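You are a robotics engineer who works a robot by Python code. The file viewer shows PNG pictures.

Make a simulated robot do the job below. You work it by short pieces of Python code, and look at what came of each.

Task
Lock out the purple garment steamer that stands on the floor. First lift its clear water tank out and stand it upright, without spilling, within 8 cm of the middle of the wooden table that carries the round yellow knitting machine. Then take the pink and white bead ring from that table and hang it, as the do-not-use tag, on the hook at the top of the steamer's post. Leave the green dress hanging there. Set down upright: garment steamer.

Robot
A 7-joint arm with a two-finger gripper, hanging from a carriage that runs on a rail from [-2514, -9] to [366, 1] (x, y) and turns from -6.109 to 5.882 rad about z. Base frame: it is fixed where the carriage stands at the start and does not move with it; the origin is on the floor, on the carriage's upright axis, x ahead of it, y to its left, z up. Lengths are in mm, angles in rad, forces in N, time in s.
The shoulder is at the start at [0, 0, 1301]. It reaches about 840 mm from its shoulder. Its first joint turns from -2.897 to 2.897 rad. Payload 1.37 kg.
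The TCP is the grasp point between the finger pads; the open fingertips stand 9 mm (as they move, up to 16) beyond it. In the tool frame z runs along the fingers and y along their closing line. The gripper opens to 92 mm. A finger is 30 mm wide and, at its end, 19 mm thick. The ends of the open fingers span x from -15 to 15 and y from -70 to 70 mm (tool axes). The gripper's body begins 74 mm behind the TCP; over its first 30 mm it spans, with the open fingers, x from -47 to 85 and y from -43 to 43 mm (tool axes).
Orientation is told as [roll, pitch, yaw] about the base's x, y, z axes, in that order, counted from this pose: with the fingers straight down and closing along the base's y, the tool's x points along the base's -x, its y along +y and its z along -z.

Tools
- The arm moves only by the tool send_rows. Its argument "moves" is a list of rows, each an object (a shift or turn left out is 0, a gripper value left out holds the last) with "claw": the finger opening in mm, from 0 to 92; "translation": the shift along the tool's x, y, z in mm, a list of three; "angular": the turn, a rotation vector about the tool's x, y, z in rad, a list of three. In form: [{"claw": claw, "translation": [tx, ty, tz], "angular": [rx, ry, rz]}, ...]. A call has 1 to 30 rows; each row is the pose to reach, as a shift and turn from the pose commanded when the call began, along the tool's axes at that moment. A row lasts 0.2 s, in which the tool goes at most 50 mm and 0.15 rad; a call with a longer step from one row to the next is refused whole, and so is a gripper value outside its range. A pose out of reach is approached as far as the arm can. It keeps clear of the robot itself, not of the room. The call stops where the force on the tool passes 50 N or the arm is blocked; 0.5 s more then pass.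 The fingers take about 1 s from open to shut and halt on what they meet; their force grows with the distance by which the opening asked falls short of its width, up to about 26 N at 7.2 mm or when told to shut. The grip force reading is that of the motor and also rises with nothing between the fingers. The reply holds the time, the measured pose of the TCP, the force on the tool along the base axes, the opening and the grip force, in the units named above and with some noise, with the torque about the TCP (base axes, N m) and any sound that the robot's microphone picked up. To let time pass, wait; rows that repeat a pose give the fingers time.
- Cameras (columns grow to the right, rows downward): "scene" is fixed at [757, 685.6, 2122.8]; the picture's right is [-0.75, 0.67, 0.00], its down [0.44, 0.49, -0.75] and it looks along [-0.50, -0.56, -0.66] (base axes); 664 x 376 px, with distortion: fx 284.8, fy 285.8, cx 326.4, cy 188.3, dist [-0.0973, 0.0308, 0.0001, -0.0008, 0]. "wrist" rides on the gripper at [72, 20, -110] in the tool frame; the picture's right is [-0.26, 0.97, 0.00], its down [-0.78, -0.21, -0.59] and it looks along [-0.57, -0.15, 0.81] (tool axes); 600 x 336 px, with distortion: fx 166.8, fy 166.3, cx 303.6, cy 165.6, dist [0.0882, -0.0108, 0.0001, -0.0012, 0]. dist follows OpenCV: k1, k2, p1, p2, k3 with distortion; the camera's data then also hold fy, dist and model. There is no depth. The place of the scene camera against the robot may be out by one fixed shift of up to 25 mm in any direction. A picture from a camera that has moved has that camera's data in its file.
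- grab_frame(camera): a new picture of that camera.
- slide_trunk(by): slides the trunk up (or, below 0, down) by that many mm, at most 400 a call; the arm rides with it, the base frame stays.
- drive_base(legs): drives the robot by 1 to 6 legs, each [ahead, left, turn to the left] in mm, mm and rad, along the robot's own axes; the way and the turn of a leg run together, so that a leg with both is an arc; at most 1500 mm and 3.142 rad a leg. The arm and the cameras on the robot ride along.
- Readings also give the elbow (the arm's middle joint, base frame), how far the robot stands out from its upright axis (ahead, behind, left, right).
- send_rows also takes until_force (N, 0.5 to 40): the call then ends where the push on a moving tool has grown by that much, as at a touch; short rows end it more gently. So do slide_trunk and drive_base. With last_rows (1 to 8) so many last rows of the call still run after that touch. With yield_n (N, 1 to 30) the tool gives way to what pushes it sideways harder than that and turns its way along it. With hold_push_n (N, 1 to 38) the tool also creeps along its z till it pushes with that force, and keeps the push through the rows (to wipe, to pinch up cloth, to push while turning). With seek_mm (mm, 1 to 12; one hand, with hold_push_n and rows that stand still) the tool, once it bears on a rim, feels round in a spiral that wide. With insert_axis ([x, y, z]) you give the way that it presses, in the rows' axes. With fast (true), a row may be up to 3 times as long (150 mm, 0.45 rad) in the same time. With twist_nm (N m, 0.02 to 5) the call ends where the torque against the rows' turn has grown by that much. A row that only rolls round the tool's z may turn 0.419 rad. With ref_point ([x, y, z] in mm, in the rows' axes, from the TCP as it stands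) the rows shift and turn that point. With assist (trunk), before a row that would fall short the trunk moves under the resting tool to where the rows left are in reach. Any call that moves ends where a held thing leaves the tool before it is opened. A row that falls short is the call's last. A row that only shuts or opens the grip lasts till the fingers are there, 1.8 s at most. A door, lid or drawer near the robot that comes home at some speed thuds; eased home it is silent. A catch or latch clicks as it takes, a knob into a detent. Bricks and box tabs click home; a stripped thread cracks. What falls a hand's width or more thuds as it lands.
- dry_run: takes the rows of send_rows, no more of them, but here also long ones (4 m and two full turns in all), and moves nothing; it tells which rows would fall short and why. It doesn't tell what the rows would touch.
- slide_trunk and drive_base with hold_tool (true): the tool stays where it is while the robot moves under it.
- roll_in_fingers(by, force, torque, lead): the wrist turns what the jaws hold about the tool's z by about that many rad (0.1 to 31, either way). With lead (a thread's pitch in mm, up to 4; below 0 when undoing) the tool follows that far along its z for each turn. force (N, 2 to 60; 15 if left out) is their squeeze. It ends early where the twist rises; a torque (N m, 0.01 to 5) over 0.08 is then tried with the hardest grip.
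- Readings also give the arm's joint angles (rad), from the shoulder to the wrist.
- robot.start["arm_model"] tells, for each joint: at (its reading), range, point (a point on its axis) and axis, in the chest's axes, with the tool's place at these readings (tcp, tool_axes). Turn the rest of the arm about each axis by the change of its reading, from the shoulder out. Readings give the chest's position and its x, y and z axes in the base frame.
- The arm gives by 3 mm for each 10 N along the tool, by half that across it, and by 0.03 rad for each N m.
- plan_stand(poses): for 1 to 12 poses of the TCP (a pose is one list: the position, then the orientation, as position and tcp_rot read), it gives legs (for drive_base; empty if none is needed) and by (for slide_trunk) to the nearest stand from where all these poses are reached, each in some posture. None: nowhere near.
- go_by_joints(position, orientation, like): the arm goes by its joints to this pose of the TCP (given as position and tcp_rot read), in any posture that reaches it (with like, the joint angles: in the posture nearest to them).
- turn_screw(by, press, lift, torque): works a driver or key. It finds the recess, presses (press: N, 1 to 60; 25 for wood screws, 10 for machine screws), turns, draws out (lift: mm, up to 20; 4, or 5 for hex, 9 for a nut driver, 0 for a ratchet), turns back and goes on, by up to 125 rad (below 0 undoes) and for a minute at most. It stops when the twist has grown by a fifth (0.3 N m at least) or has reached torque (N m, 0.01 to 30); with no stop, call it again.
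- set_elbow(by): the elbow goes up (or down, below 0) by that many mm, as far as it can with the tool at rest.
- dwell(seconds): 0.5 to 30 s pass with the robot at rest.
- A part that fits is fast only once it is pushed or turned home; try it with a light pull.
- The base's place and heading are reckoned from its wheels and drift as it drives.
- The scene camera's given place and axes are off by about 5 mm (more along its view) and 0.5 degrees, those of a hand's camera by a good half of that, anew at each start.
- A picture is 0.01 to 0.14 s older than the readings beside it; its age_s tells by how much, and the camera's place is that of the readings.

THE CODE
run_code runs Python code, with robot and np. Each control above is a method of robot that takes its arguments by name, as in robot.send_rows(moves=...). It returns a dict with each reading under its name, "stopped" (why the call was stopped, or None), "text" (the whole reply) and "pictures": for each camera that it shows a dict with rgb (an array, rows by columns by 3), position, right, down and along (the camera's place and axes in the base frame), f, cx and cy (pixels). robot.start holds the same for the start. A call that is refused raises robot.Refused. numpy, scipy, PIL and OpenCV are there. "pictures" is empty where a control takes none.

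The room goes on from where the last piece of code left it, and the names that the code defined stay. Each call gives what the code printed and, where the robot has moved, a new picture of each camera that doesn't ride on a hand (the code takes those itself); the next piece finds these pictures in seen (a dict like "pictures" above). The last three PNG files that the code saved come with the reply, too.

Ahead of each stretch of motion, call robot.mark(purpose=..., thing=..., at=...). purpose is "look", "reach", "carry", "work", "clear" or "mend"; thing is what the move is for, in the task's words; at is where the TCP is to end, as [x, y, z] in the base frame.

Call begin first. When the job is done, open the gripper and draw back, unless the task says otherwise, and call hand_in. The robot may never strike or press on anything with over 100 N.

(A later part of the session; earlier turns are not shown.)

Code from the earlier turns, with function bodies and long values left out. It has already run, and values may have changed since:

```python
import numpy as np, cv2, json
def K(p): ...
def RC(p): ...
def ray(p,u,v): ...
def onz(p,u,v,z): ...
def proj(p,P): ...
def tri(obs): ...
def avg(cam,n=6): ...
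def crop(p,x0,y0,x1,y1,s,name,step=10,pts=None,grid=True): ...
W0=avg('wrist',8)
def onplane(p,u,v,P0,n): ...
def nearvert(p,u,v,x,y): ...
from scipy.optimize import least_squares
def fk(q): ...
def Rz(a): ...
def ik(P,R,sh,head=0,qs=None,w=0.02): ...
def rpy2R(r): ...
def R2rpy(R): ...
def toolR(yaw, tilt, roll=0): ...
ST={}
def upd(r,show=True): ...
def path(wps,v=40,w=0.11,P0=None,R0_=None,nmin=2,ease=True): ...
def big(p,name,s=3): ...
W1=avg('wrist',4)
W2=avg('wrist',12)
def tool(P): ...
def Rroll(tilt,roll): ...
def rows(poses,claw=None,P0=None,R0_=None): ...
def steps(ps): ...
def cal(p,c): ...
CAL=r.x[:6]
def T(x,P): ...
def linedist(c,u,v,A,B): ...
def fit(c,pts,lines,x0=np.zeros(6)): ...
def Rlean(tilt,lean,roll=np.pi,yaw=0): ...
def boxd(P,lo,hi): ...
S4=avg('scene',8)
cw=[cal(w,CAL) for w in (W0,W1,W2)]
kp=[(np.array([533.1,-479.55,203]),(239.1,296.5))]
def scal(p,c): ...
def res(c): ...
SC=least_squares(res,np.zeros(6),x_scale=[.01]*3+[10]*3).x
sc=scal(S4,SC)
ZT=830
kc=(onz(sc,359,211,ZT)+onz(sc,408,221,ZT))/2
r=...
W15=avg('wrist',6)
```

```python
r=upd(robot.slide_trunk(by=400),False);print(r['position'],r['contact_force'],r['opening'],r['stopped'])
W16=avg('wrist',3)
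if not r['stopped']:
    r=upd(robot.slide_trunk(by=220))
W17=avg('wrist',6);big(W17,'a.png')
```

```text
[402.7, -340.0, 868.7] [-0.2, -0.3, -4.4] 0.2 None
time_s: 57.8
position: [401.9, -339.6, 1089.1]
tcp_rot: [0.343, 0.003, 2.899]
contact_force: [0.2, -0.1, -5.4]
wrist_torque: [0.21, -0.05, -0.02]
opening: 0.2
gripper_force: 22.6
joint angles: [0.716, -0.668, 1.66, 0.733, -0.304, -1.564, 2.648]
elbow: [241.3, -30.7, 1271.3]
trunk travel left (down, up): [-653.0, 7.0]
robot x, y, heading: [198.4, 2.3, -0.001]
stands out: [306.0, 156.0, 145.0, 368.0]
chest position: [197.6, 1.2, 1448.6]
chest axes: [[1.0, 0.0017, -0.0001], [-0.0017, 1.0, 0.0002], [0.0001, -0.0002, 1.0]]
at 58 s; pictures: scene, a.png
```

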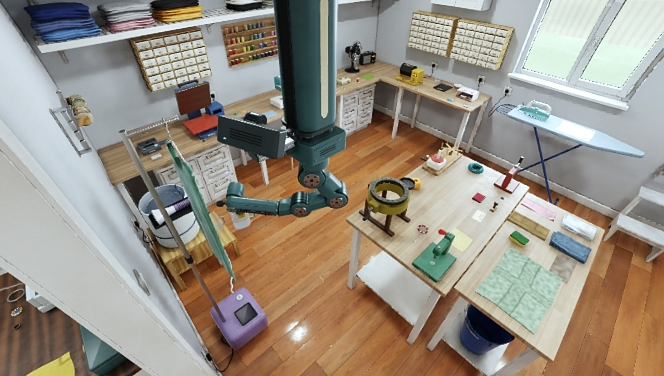

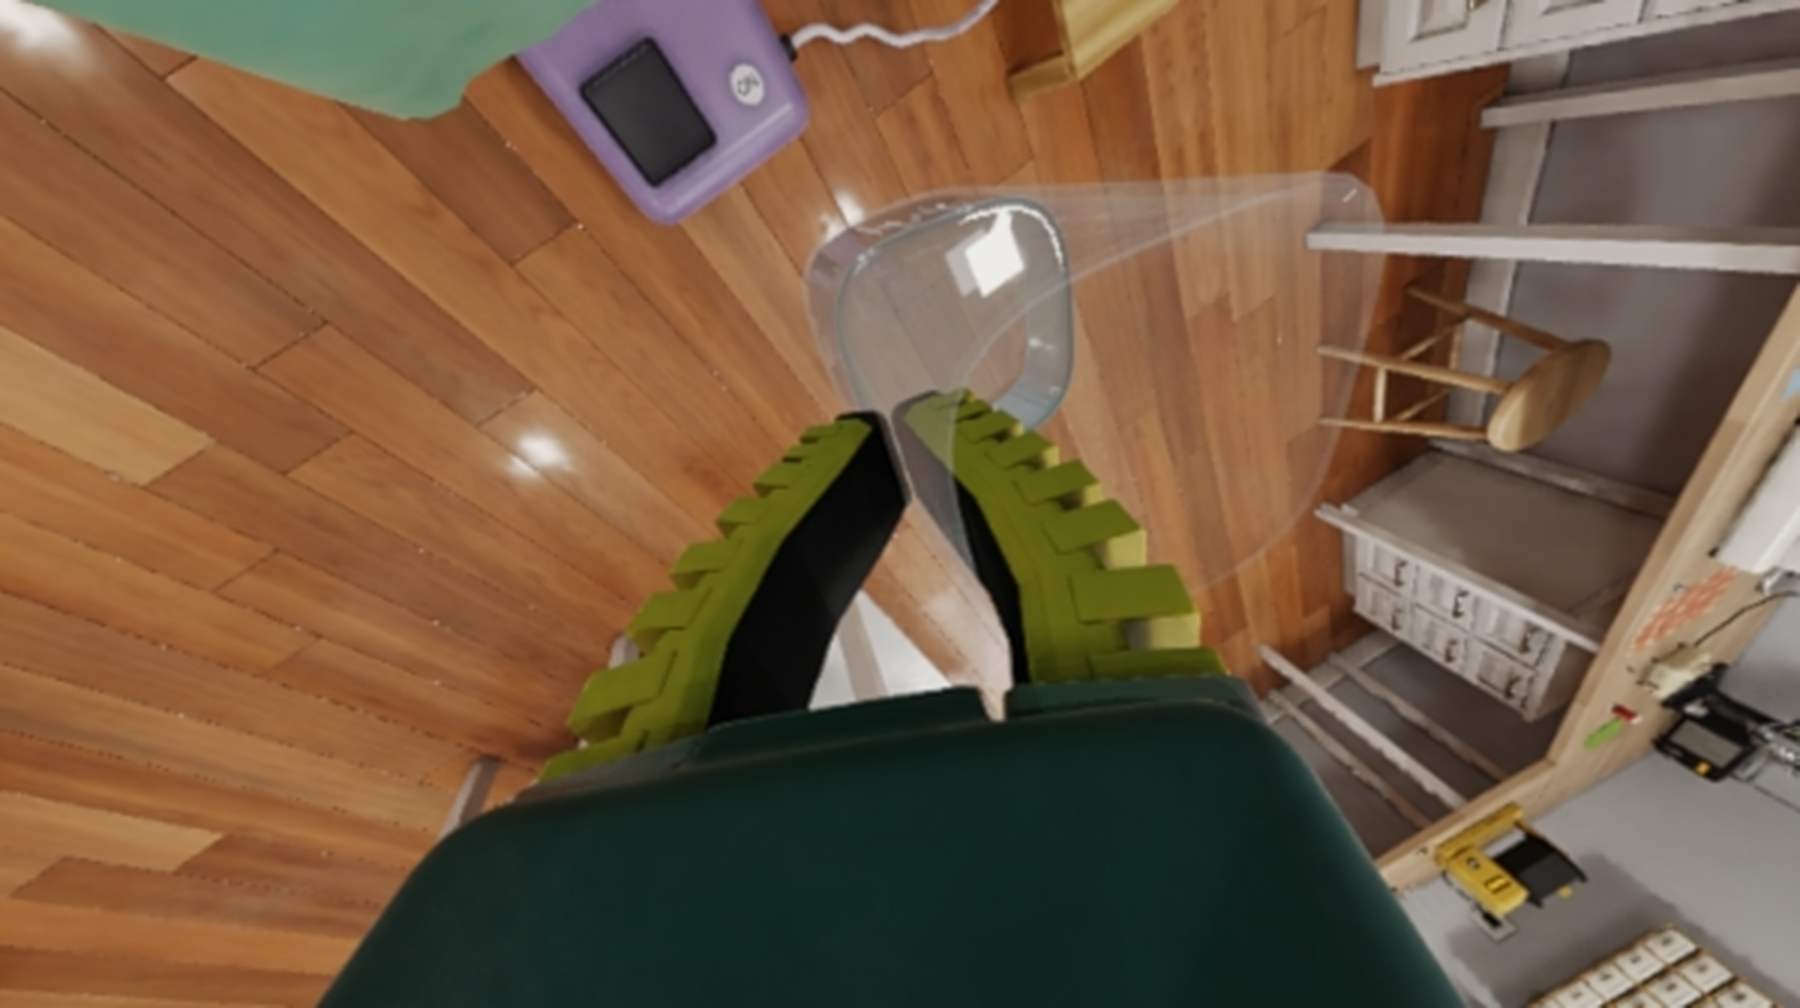

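```python
r=upd(robot.drive_base(legs=[[-1270,0,0]]))
W18=avg('wrist',8);big(W18,'a.png');print(W18['position'])
S5=avg('scene',6);crop(S5,335,90,545,310,5,'b.png')
```

```text
time_s: 64.1
position: [-855.6, -352.0, 1090.5]
tcp_rot: [0.343, 0.004, 2.87]
contact_force: [-1.0, -1.3, -4.5]
wrist_torque: [0.19, -0.09, 0.01]
opening: 0.2
gripper_force: 22.8
joint angles: [0.716, -0.668, 1.662, 0.735, -0.304, -1.566, 2.648]
elbow: [-1011.3, -41.3, 1273.1]
trunk travel left (down, up): [-647.0, 13.0]
robot x, y, heading: [-1049.5, -2.9, -0.022]
stands out: [306.0, 156.0, 145.0, 368.0]
chest position: [-1053.0, -2.9, 1449.5]
chest axes: [[0.9997, -0.0253, 0.0], [0.0253, 0.9997, 0.0003], [0.0, -0.0003, 1.0]]
[-784.2 -354.8 1198.5]
at 64 s; pictures: scene, a.png, b.png
```

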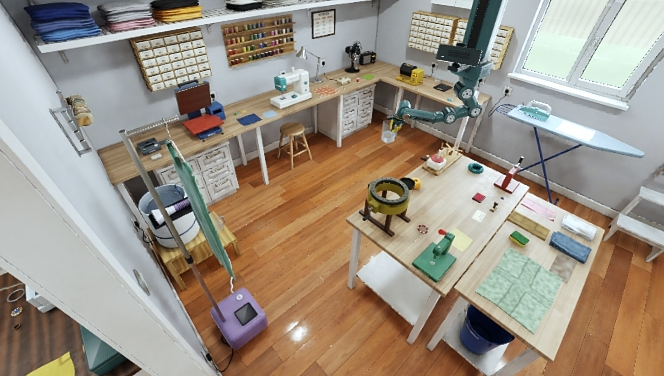

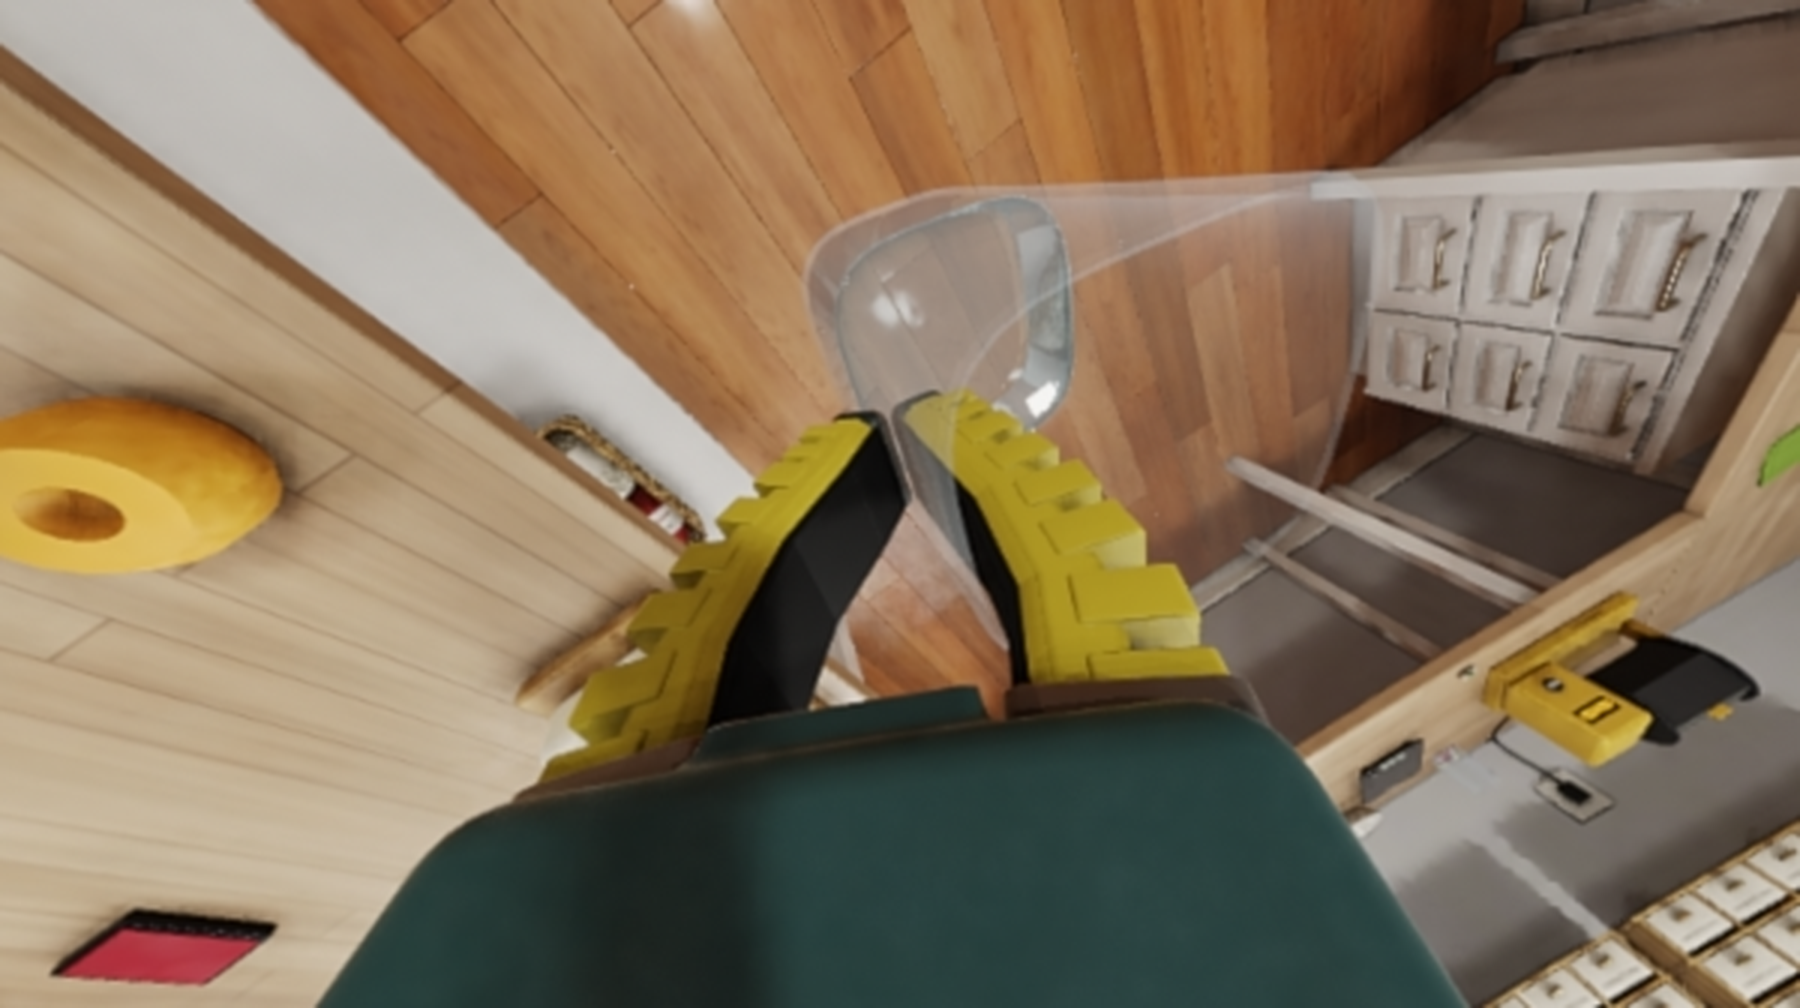

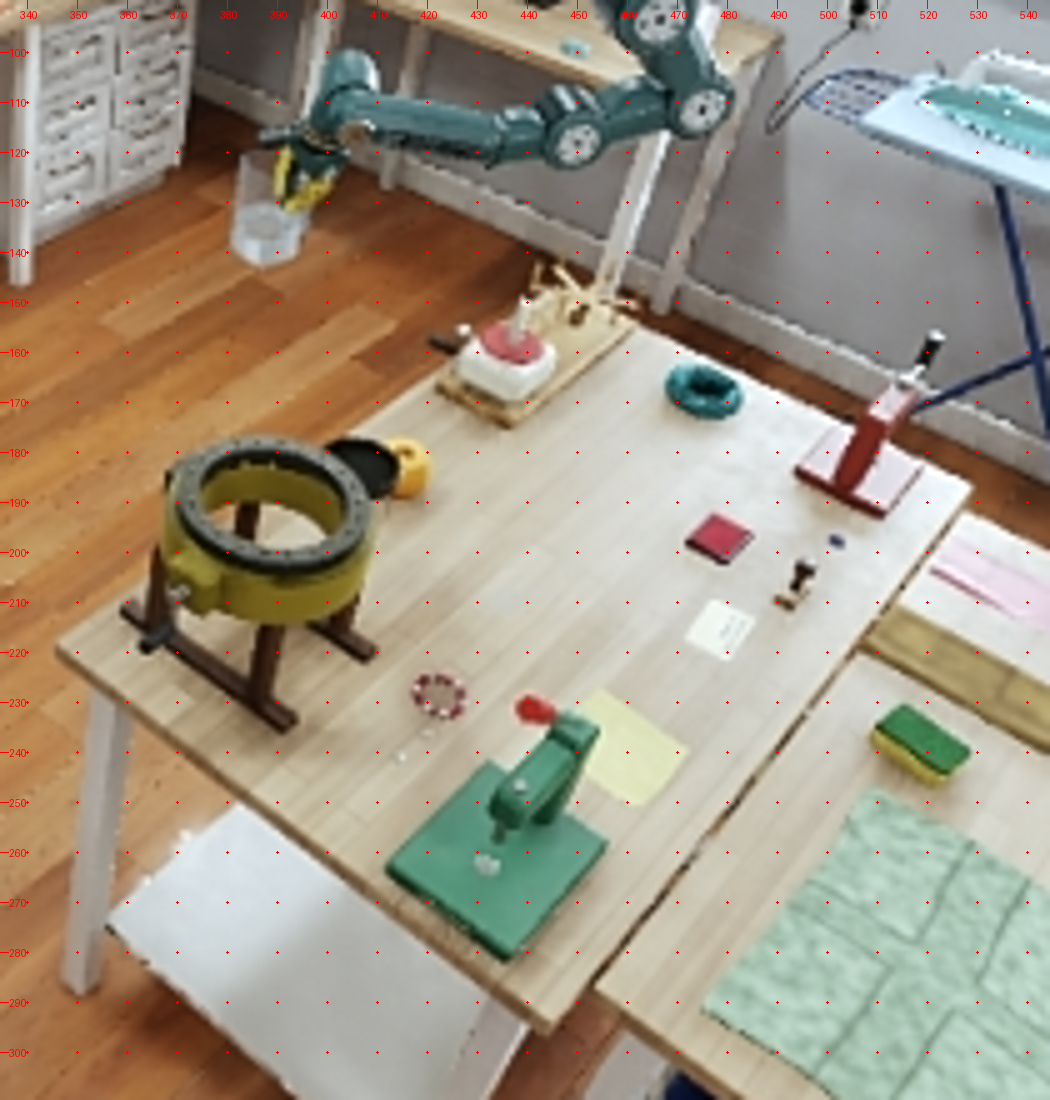

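```python
c18=cal(W18,CAL);sc=scal(S5,SC)
q=ST['r']['joint angles'];ch=np.array(ST['r']['chest position']);CA=np.array(ST['r']['chest axes'])
p_,R_,pp=fk(q);pp=pp@Rz(-0.0253).T+ch
pts=np.vstack([pp,ST['P'],ST['P']+7*ST['R'][:,2],W18['position']])
crop(S5,375,70,495,150,10,'a.png',pts=proj(sc,pts))
crop(S5,400,160,490,210,13,'b.png',step=5)
for n,a,b in [('spool hole',(23,170.5),(415.5,179.8)),('winder corner',(172,232),(436,174)),('pad -x-y',(91.5,308.5),(477.5,192.3)),('pad +x-y',(44,304),(471.7,197)),('pad+x+y',(18,324),(479,201.5))]:
    print(n,tri([(c18,*a),(sc,*b)]))
for z in (780,830): print([onz(c18,*uv,z).round() for uv in [(0,27),(100,96),(220,180)]])
```

```text
spool hole (array([-751.765,  -32.762,  863.889]), [1.0, 1.0])
winder corner (array([-979.12 ,    8.786,  823.067]), [1.4, 1.4])
pad -x-y (array([-1036.834,   317.199,   806.792]), [3.3, 3.3])
pad +x-y (array([-951.093,  312.678,  811.132]), [3.9, 3.9])
pad+x+y (array([-948.92 ,  370.509,  814.289]), [0.0, 0.0])
[array([-621., -139.,  780.]), array([-719., -141.,  780.]), array([-961., -143.,  780.])]
[array([-641., -165.,  830.]), array([-727., -166.,  830.]), array([-940., -168.,  830.])]
at 64 s; pictures: a.png, b.png
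```

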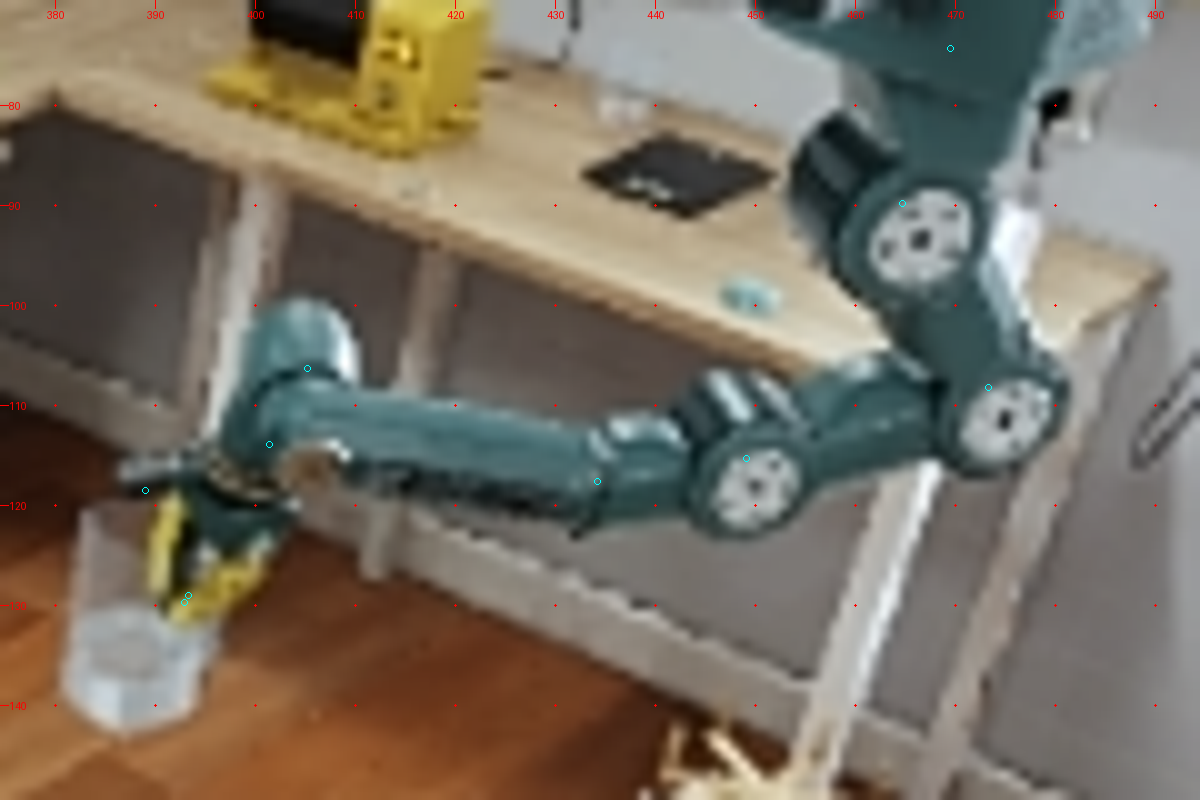

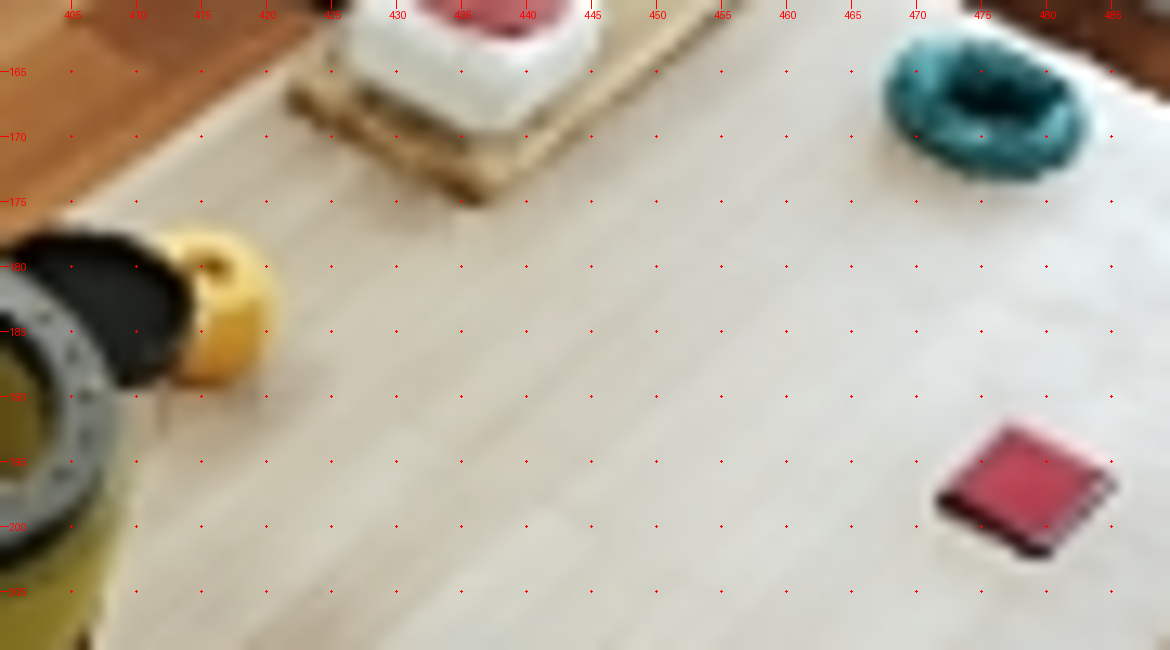

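```python
ZT=797
cs=[onz(sc,*uv,ZT) for uv in [(345.5,218.3),(444,294),(529,187)]];CT=(cs[0]+cs[2])/2;print(np.round(cs),CT)
for z in (950,1000,1050): print('dish',onz(sc,407.5,183,z).round(),'red knob',onz(sc,441,231,z).round())
ch=np.array(ST['r']['chest position']);P0=ST['P'];yaw0=R2rpy(ST['R'])[2]-np.pi
yaw1=np.radians(84);P1=CT+Rz(yaw1)@[-2,44,0];P1[2]=ZT+115+35
h0,h1=[np.arctan2(P[1]-ch[1],P[0]-ch[0]) for P in (P0,P1)];r0,r1=[np.linalg.norm((P-ch)[:2]) for P in (P0,P1)]
n=26;sp=np.ones(n);sp[:3]=[.25,.55,.85];sp[-4:]=[.85,.65,.45,.2];tt=np.cumsum(sp)/sp.sum()
ps=[]
for t in tt:
    h=h0+(h1-h0)*t;rr=r0+(r1-r0)*min(1,t*1.5)*(1 if t>=2/3 else 1);u=np.clip((t-.5)/.5,0,1);u=u*u*(3-2*u)
    ps.append((np.array([ch[0]+rr*np.cos(h),ch[1]+rr*np.sin(h),P0[2]+(P1[2]-P0[2])*u]),Rlean(0,19.5,yaw=yaw0+(yaw1-yaw0)*t)))
print(steps(ps));print(np.array([p for p,_ in ps])[::3].round())
mv=rows(ps,claw=0);d=robot.dry_run(moves=mv);print(d['text'])
if 'every row' in d['text']:
    robot.mark(purpose='carry',thing='clear water tank',at=[float(P1[0]),float(P1[1]),ZT+115])
    r=upd(robot.send_rows(moves=mv))
    W19=avg('wrist',8);big(W19,'a.png');print(W19['position'])
    S6=avg('scene',6);crop(S6,335,110,545,310,5,'b.png')
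```

```text
[[ -174.  -145.   797.]
 [ -178.   563.   797.]
 [-1417.   559.   797.]] [-795.645  206.901  797.   ]
dish [-584.    1.  950.] red knob [-388.  366.  950.]
dish [-527.   30. 1000.] red knob [-340.  380. 1000.]
dish [-471.   59. 1050.] red knob [-292.  393. 1050.]
(26, np.float64(31.887611531511062), 0.07621356251162431)
[[-849. -347. 1090.]
 [-798. -289. 1090.]
 [-753. -208. 1090.]
 [-731. -124. 1090.]
 [-731.  -41. 1090.]
 [-751.   35. 1062.]
 [-772.  105. 1008.]
 [-806.  169.  960.]
 [-836.  206.  947.]]
every row is in reach
time_s: 69.8
position: [-841.6, 208.5, 945.8]
tcp_rot: [0.333, 0.001, -1.676]
contact_force: [-0.2, -0.6, -4.4]
wrist_torque: [0.05, 0.17, 0.0]
opening: 0.2
gripper_force: 23.2
joint angles: [-1.26, -0.913, 1.318, 0.986, -0.333, -1.323, 2.983]
elbow: [-1060.3, -32.8, 1226.4]
joints allow a turn about the tool's z of: [0.0, -5.934]
trunk travel left (down, up): [-647.0, 13.0]
robot x, y, heading: [-1049.6, -2.9, -0.024]
stands out: [305.0, 105.0, 319.0, 198.0]
chest position: [-1053.2, -3.2, 1449.5]
chest axes: [[0.9997, -0.0253, -0.0001], [0.0253, 0.9997, -0.0001], [0.0001, 0.0001, 1.0]]
[-851.4  281.1 1056.8]
at 70 s; pictures: scene, a.png, b.png
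```

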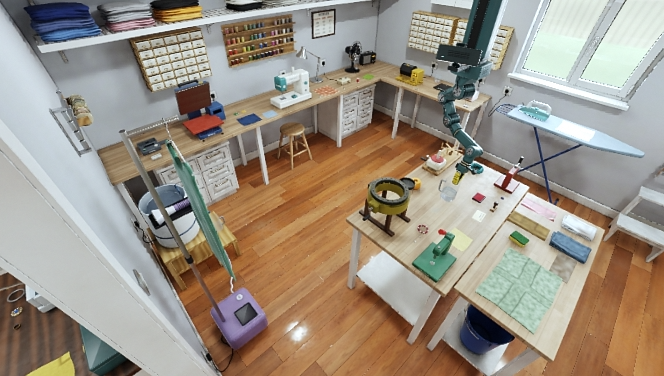

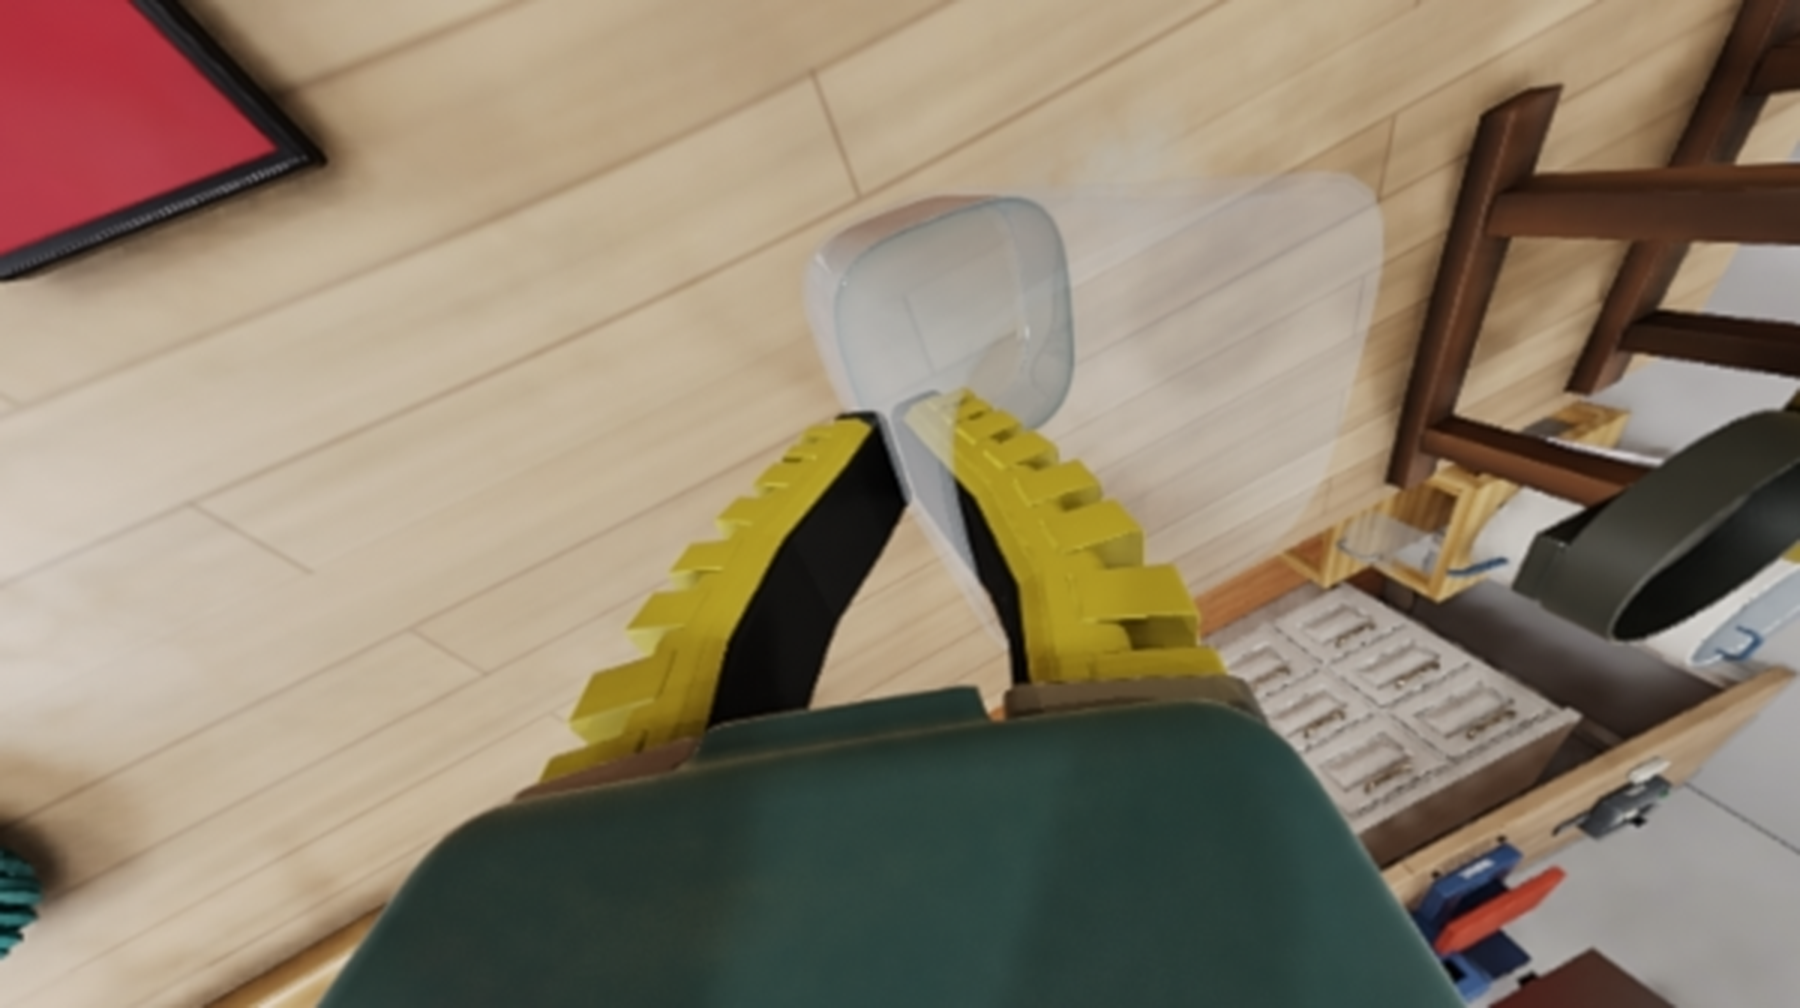

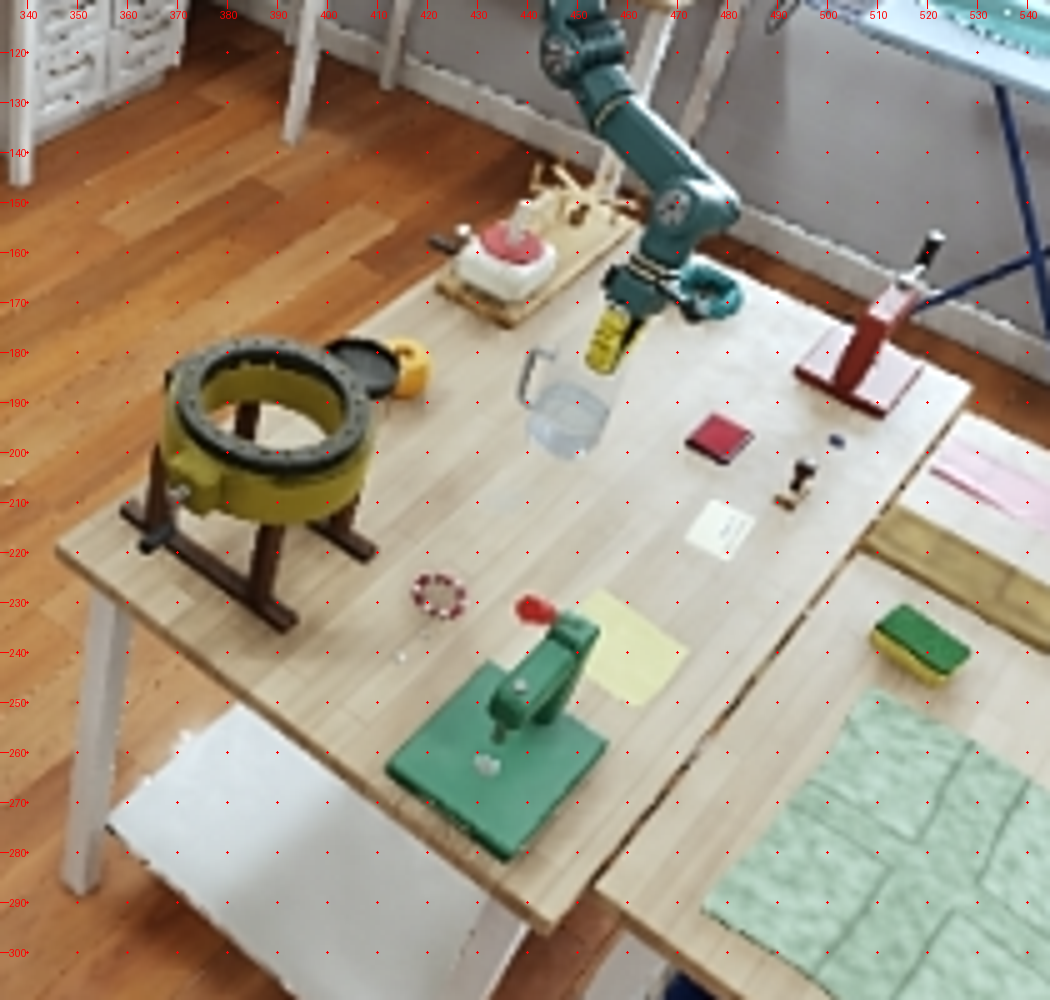

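```python
c19=cal(W19,CAL);sc=scal(S6,SC)
print('pad corner wrist only',tri([(c18,44,304),(c19,102,51)]),'with scene',tri([(c18,44,304),(c19,102,51),(sc,471.7,197)]))
print('pad base corner',tri([(c19,108.5,53.5),(sc,471.7,198.5)]))
print('km foot',tri([(c19,494,39),(sc,409.5,219.5)]),tri([(c19,519.5,28.5),(sc,407.5,220.5)]))
print('tank bottom centre px',proj(sc,ST['P']+Rz(np.radians(84))@[2,-44,-115]),'TCP px',proj(sc,ST['P']))
print('table edge',[onz(c19,u,v,797).round() for u,v in [(402,199),(430,181),(462,163)]])
crop(S6,430,165,475,215,20,'a.png',step=5,pts=proj(sc,[ST['P'],ST['P']+Rz(np.radians(84))@[2,-44,-115],CT]))
```

```text
pad corner wrist only (array([-953.602,  325.02 ,  801.13 ]), [1.9, 1.9]) with scene (array([-951.333,  317.411,  810.695]), [5.4, 5.9, 5.4])
pad base corner (array([-949.873,  320.036,  806.48 ]), [1.4, 1.4])
km foot (array([-457.937,  143.087,  807.633]), [3.5, 3.5]) (array([-431.088,  144.234,  819.216]), [3.3, 3.3])
tank bottom centre px [[447.35  197.603]] TCP px [[455.929 181.932]]
table edge [array([-623., -164.,  797.]), array([-536., -150.,  797.]), array([-441., -144.,  797.])]
at 70 s; pictures: a.png
```

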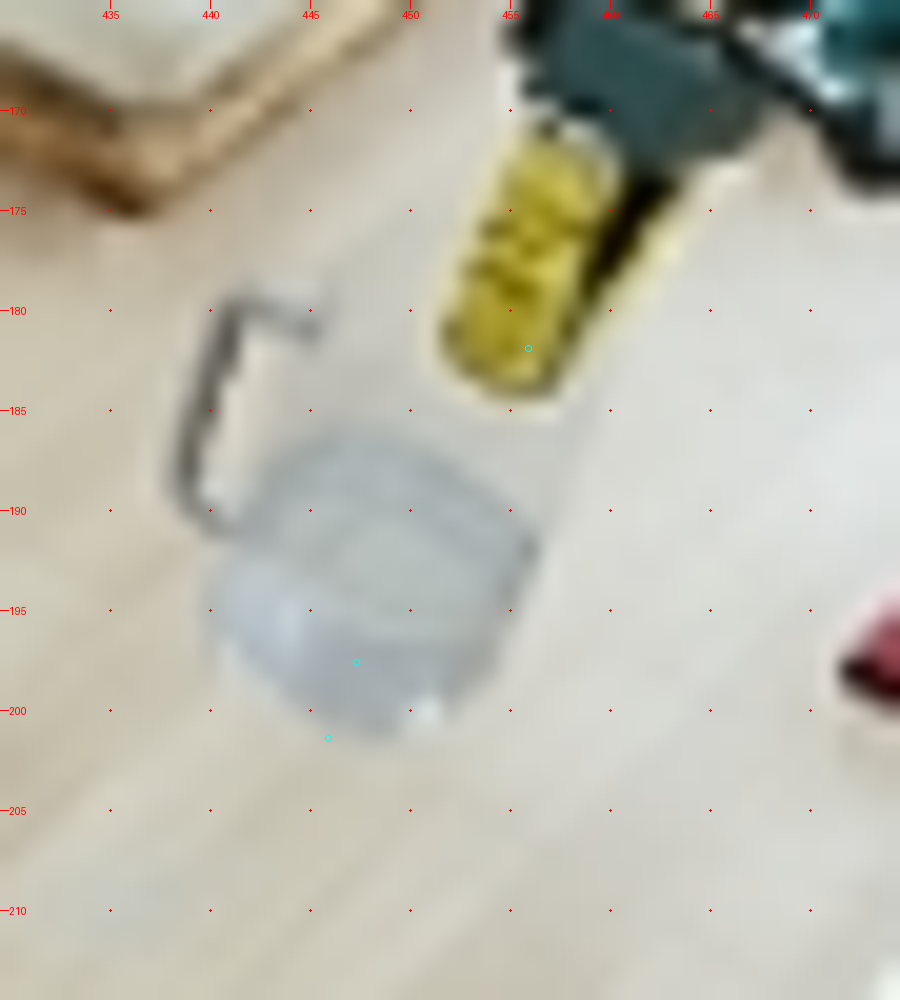

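```python
tgt=ST['P']+[3,0,-46];Rt=Rz(np.radians(3))@ST['R']
ps=path([(tgt,Rt)],v=4,w=0.03,ease=False);mv=rows(ps,claw=0)
print(robot.dry_run(moves=mv)['text'])
r=upd(robot.send_rows(moves=mv,until_force=4))
W20=avg('wrist',6);big(W20,'a.png')
```

```text
every row is in reach
time_s: 72.4
position: [-839.0, 209.4, 913.7]
tcp_rot: [0.34, -0.002, -1.64]
contact_force: [0.1, 0.5, -4.2]
wrist_torque: [0.03, 0.18, 0.02]
opening: 0.2
gripper_force: 23.0
joint angles: [-1.253, -0.841, 1.234, 0.915, -0.347, -1.234, 2.971]
elbow: [-1060.0, -27.0, 1214.9]
joints allow a turn about the tool's z of: [0.0, -5.934]
trunk travel left (down, up): [-647.0, 13.0]
robot x, y, heading: [-1049.6, -2.9, -0.022]
stands out: [305.0, 104.0, 319.0, 191.0]
chest position: [-1053.2, -3.1, 1449.4]
chest axes: [[0.9997, -0.0253, -0.0001], [0.0253, 0.9997, -0.0001], [0.0001, 0.0001, 1.0]]
stopped in row 10: the force on the tool changed by as much as was asked; the commanded pose now lies on the row's line, as far along as the tool got
at 72 s; pictures: scene, a.png
```

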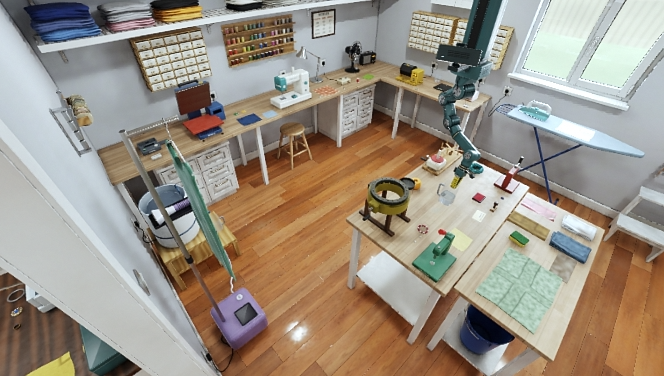

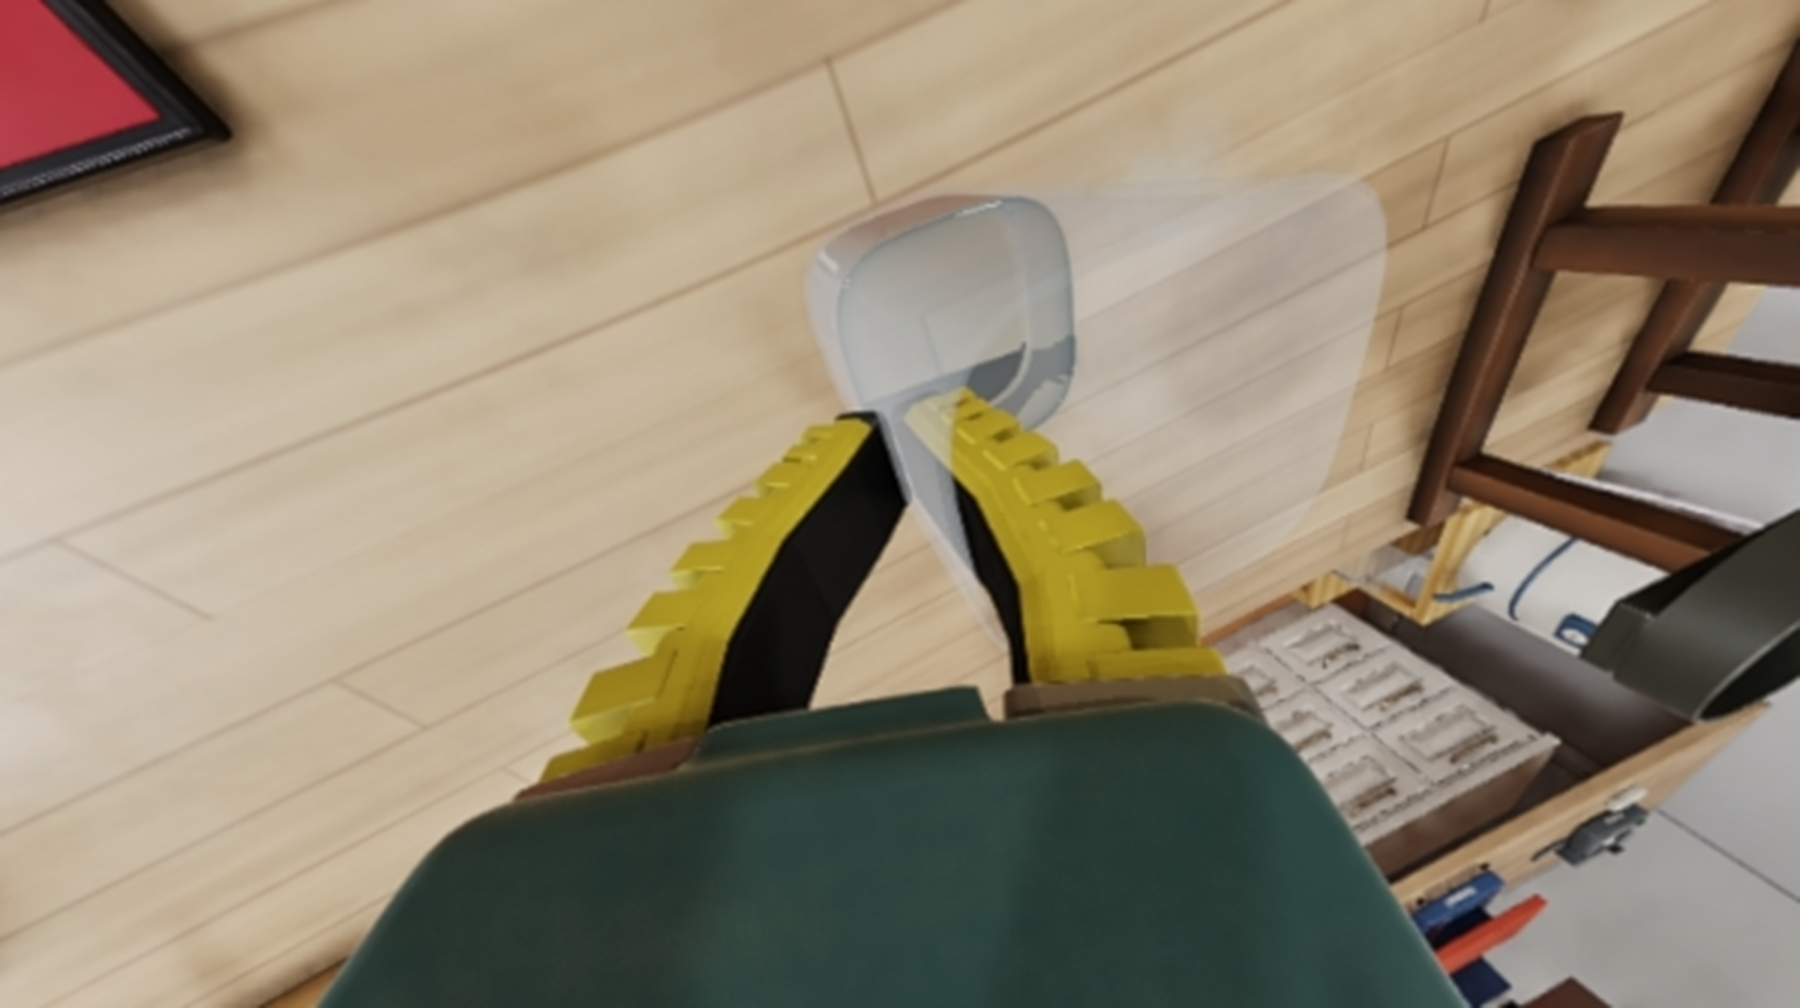

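```python
P0=ST['P'].copy();R0m=ST['R'].copy()
mv=rows([(P0+[0,0,-1.3],R0m),(P0+[0,0,-2.2],R0m)],claw=0)
r=upd(robot.send_rows(moves=mv),False);print(r['position'],r['contact_force'],r['wrist_torque'])
if r['contact_force'][2]>-3.0:
    RR=Rlean(0,0,yaw=np.radians(90))
    P0=ST['P'].copy();R0m=ST['R'].copy()
    ps=path([(P0+[0,0,70],R0m),(np.array([-815,232,1030.]),RR)],v=24,w=0.09)
    cl=[38 if p[2]<P0[2]+68 else 70 for p,_ in ps];cl[-1]=92;cl[-2]=max(cl[-2],80) if cl[-2]>38 else 38
    mv=[{'claw':38}]+rows(ps,claw=cl);print(steps(ps),cl,np.array([p for p,_ in ps]).round())
    d=robot.dry_run(moves=mv);print(d['text'])
    robot.mark(purpose='clear',thing='clear water tank',at=[-815,232,1030])
    r=upd(robot.send_rows(moves=mv))
W21=avg('wrist',6);big(W21,'a.png')
S7=avg('scene',6);crop(S7,400,140,500,250,9,'b.png',pts=proj(sc,[CT]))
```

```text
[-838.9, 209.6, 913.4] [0.2, -1.1, 3.3] [-0.05, 0.1, -0.02]
(9, np.float64(22.18545436071281), 0.08282148350224357) [38, 38, 38, 70, 70, 70, 70, 80, 92] [[-839.  210.  924.]
 [-839.  210.  944.]
 [-839.  210.  966.]
 [-839.  210.  984.]
 [-837.  211.  998.]
 [-832.  216. 1011.]
 [-825.  222. 1022.]
 [-819.  229. 1028.]
 [-815.  232. 1030.]]
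every row is in reach
time_s: 76.7
position: [-815.8, 234.1, 1026.6]
tcp_rot: [-0.007, 0.003, -1.568]
contact_force: [-0.1, 0.2, -0.3]
wrist_torque: [0.03, -0.04, -0.03]
opening: 91.9
gripper_force: 0.0
joint angles: [-0.99, -0.695, 1.489, 0.918, 0.007, -1.714, 2.532]
elbow: [-1029.2, 27.2, 1247.2]
joints allow a turn about the tool's z of: [0.349, -5.411]
trunk travel left (down, up): [-647.0, 13.0]
robot x, y, heading: [-1049.6, -2.9, -0.022]
stands out: [305.0, 133.0, 342.0, 168.0]
chest position: [-1053.1, -3.1, 1449.5]
chest axes: [[0.9997, -0.0253, 0.0], [0.0253, 0.9997, 0.0], [0.0, 0.0, 1.0]]
at 77 s; pictures: scene, a.png, b.png
```

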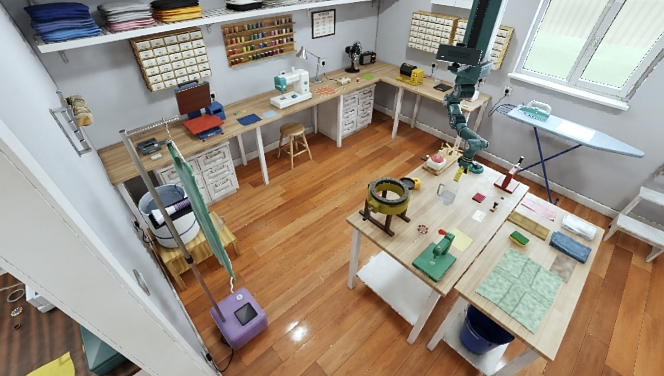

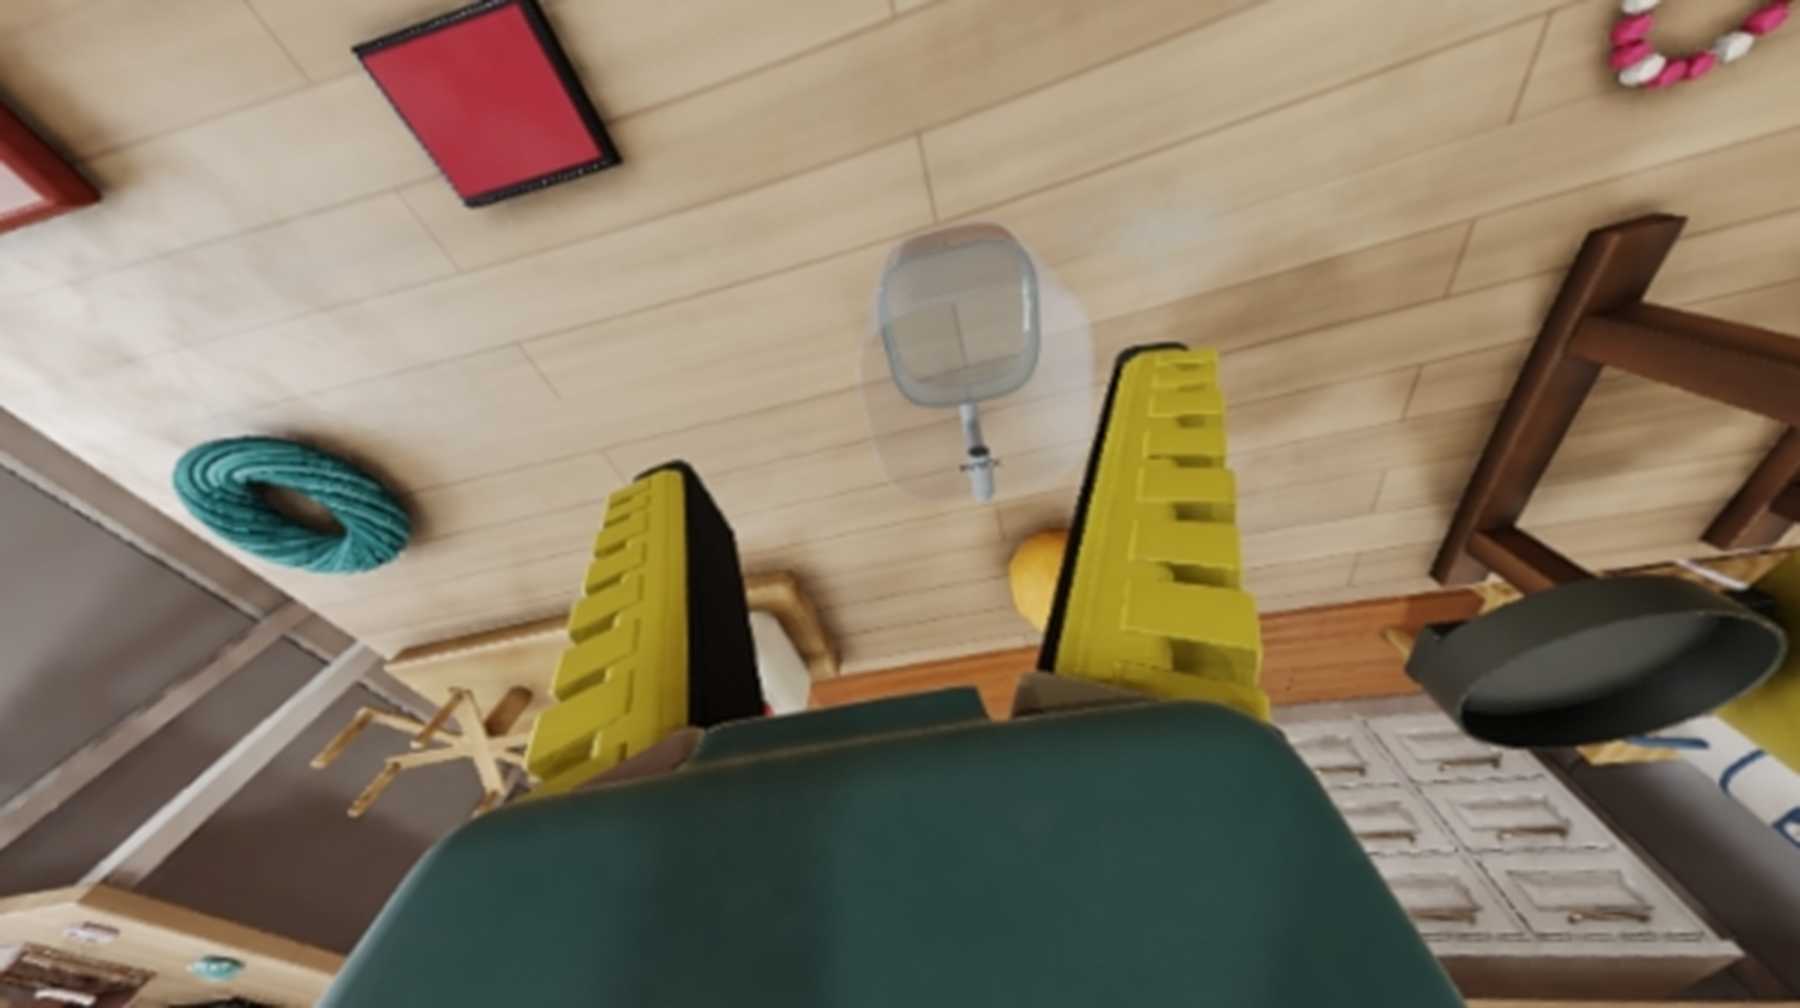

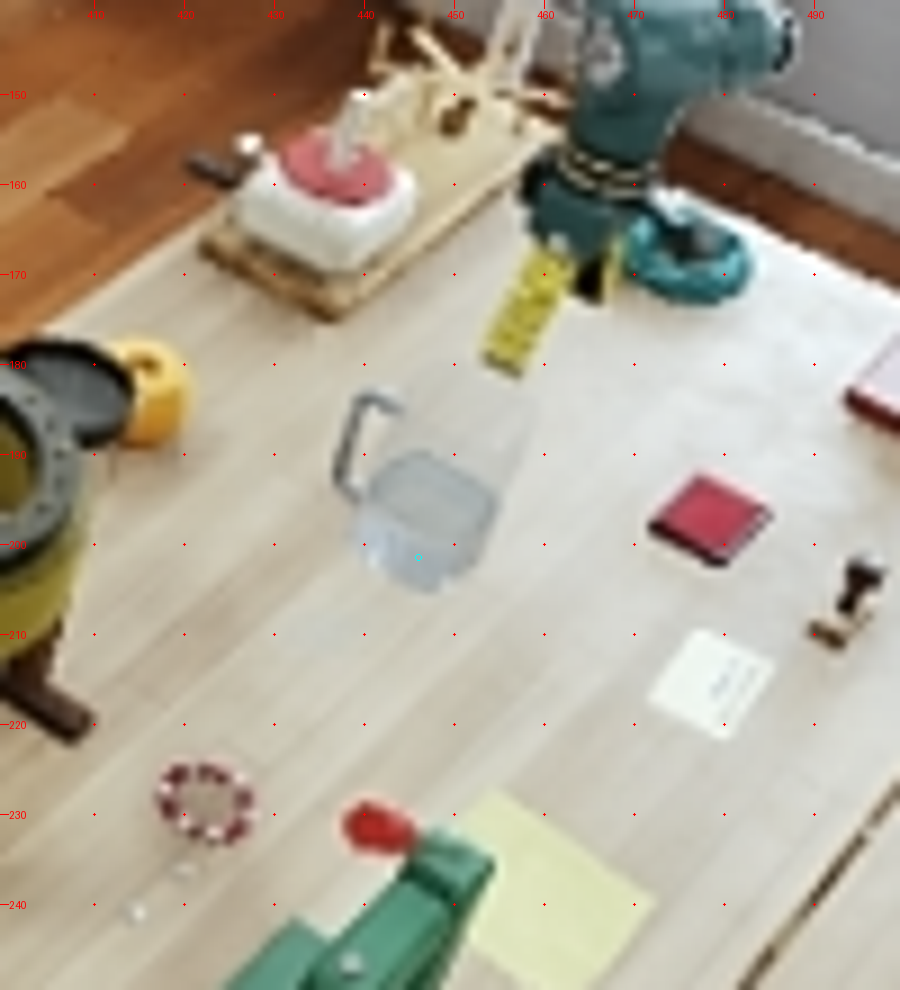

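```python
c21=cal(W21,CAL)
print('tank base',onz(c21,320,101,800),'ring scene',onz(sc,422.3,228.7,803),'ring beads',[onz(c21,u,v,804).round() for u,v in [(546,23),(577,15),(545,0)]])
print('dish',tri([(c21,541,226),(sc,407.5,182.5)]))
robot.mark(purpose='reach',thing='pink and white bead ring',at=[-459,237,810])
r=upd(robot.drive_base(legs=[[355,0,0]]))
W22=avg('wrist',8);big(W22,'a.png');print(W22['position'])
```

```text
tank base [-790.544  207.369  800.   ] ring scene [-459.512  236.755  803.   ] ring beads [array([-471.,  221.,  804.]), array([-439.,  219.,  804.]), array([-485.,  249.,  804.])]
dish (array([-548.847,   18.512,  982.757]), [1.7, 1.7])
time_s: 79.0
position: [-465.6, 233.6, 1027.4]
tcp_rot: [-0.005, 0.003, -1.565]
contact_force: [0.5, 0.4, 1.4]
wrist_torque: [-0.02, 0.01, 0.0]
opening: 91.9
gripper_force: 0.1
joint angles: [-0.991, -0.696, 1.489, 0.92, 0.007, -1.712, 2.534]
elbow: [-682.7, 27.1, 1244.0]
trunk travel left (down, up): [-647.0, 13.0]
robot x, y, heading: [-703.1, -2.2, -0.021]
stands out: [305.0, 133.0, 342.0, 168.0]
chest position: [-700.5, -3.1, 1449.3]
chest axes: [[0.9997, -0.0227, 0.0], [0.0227, 0.9997, 0.0], [0.0, 0.0, 1.0]]
[-447.4  305.5 1137.5]
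at 79 s; pictures: scene, a.png
```

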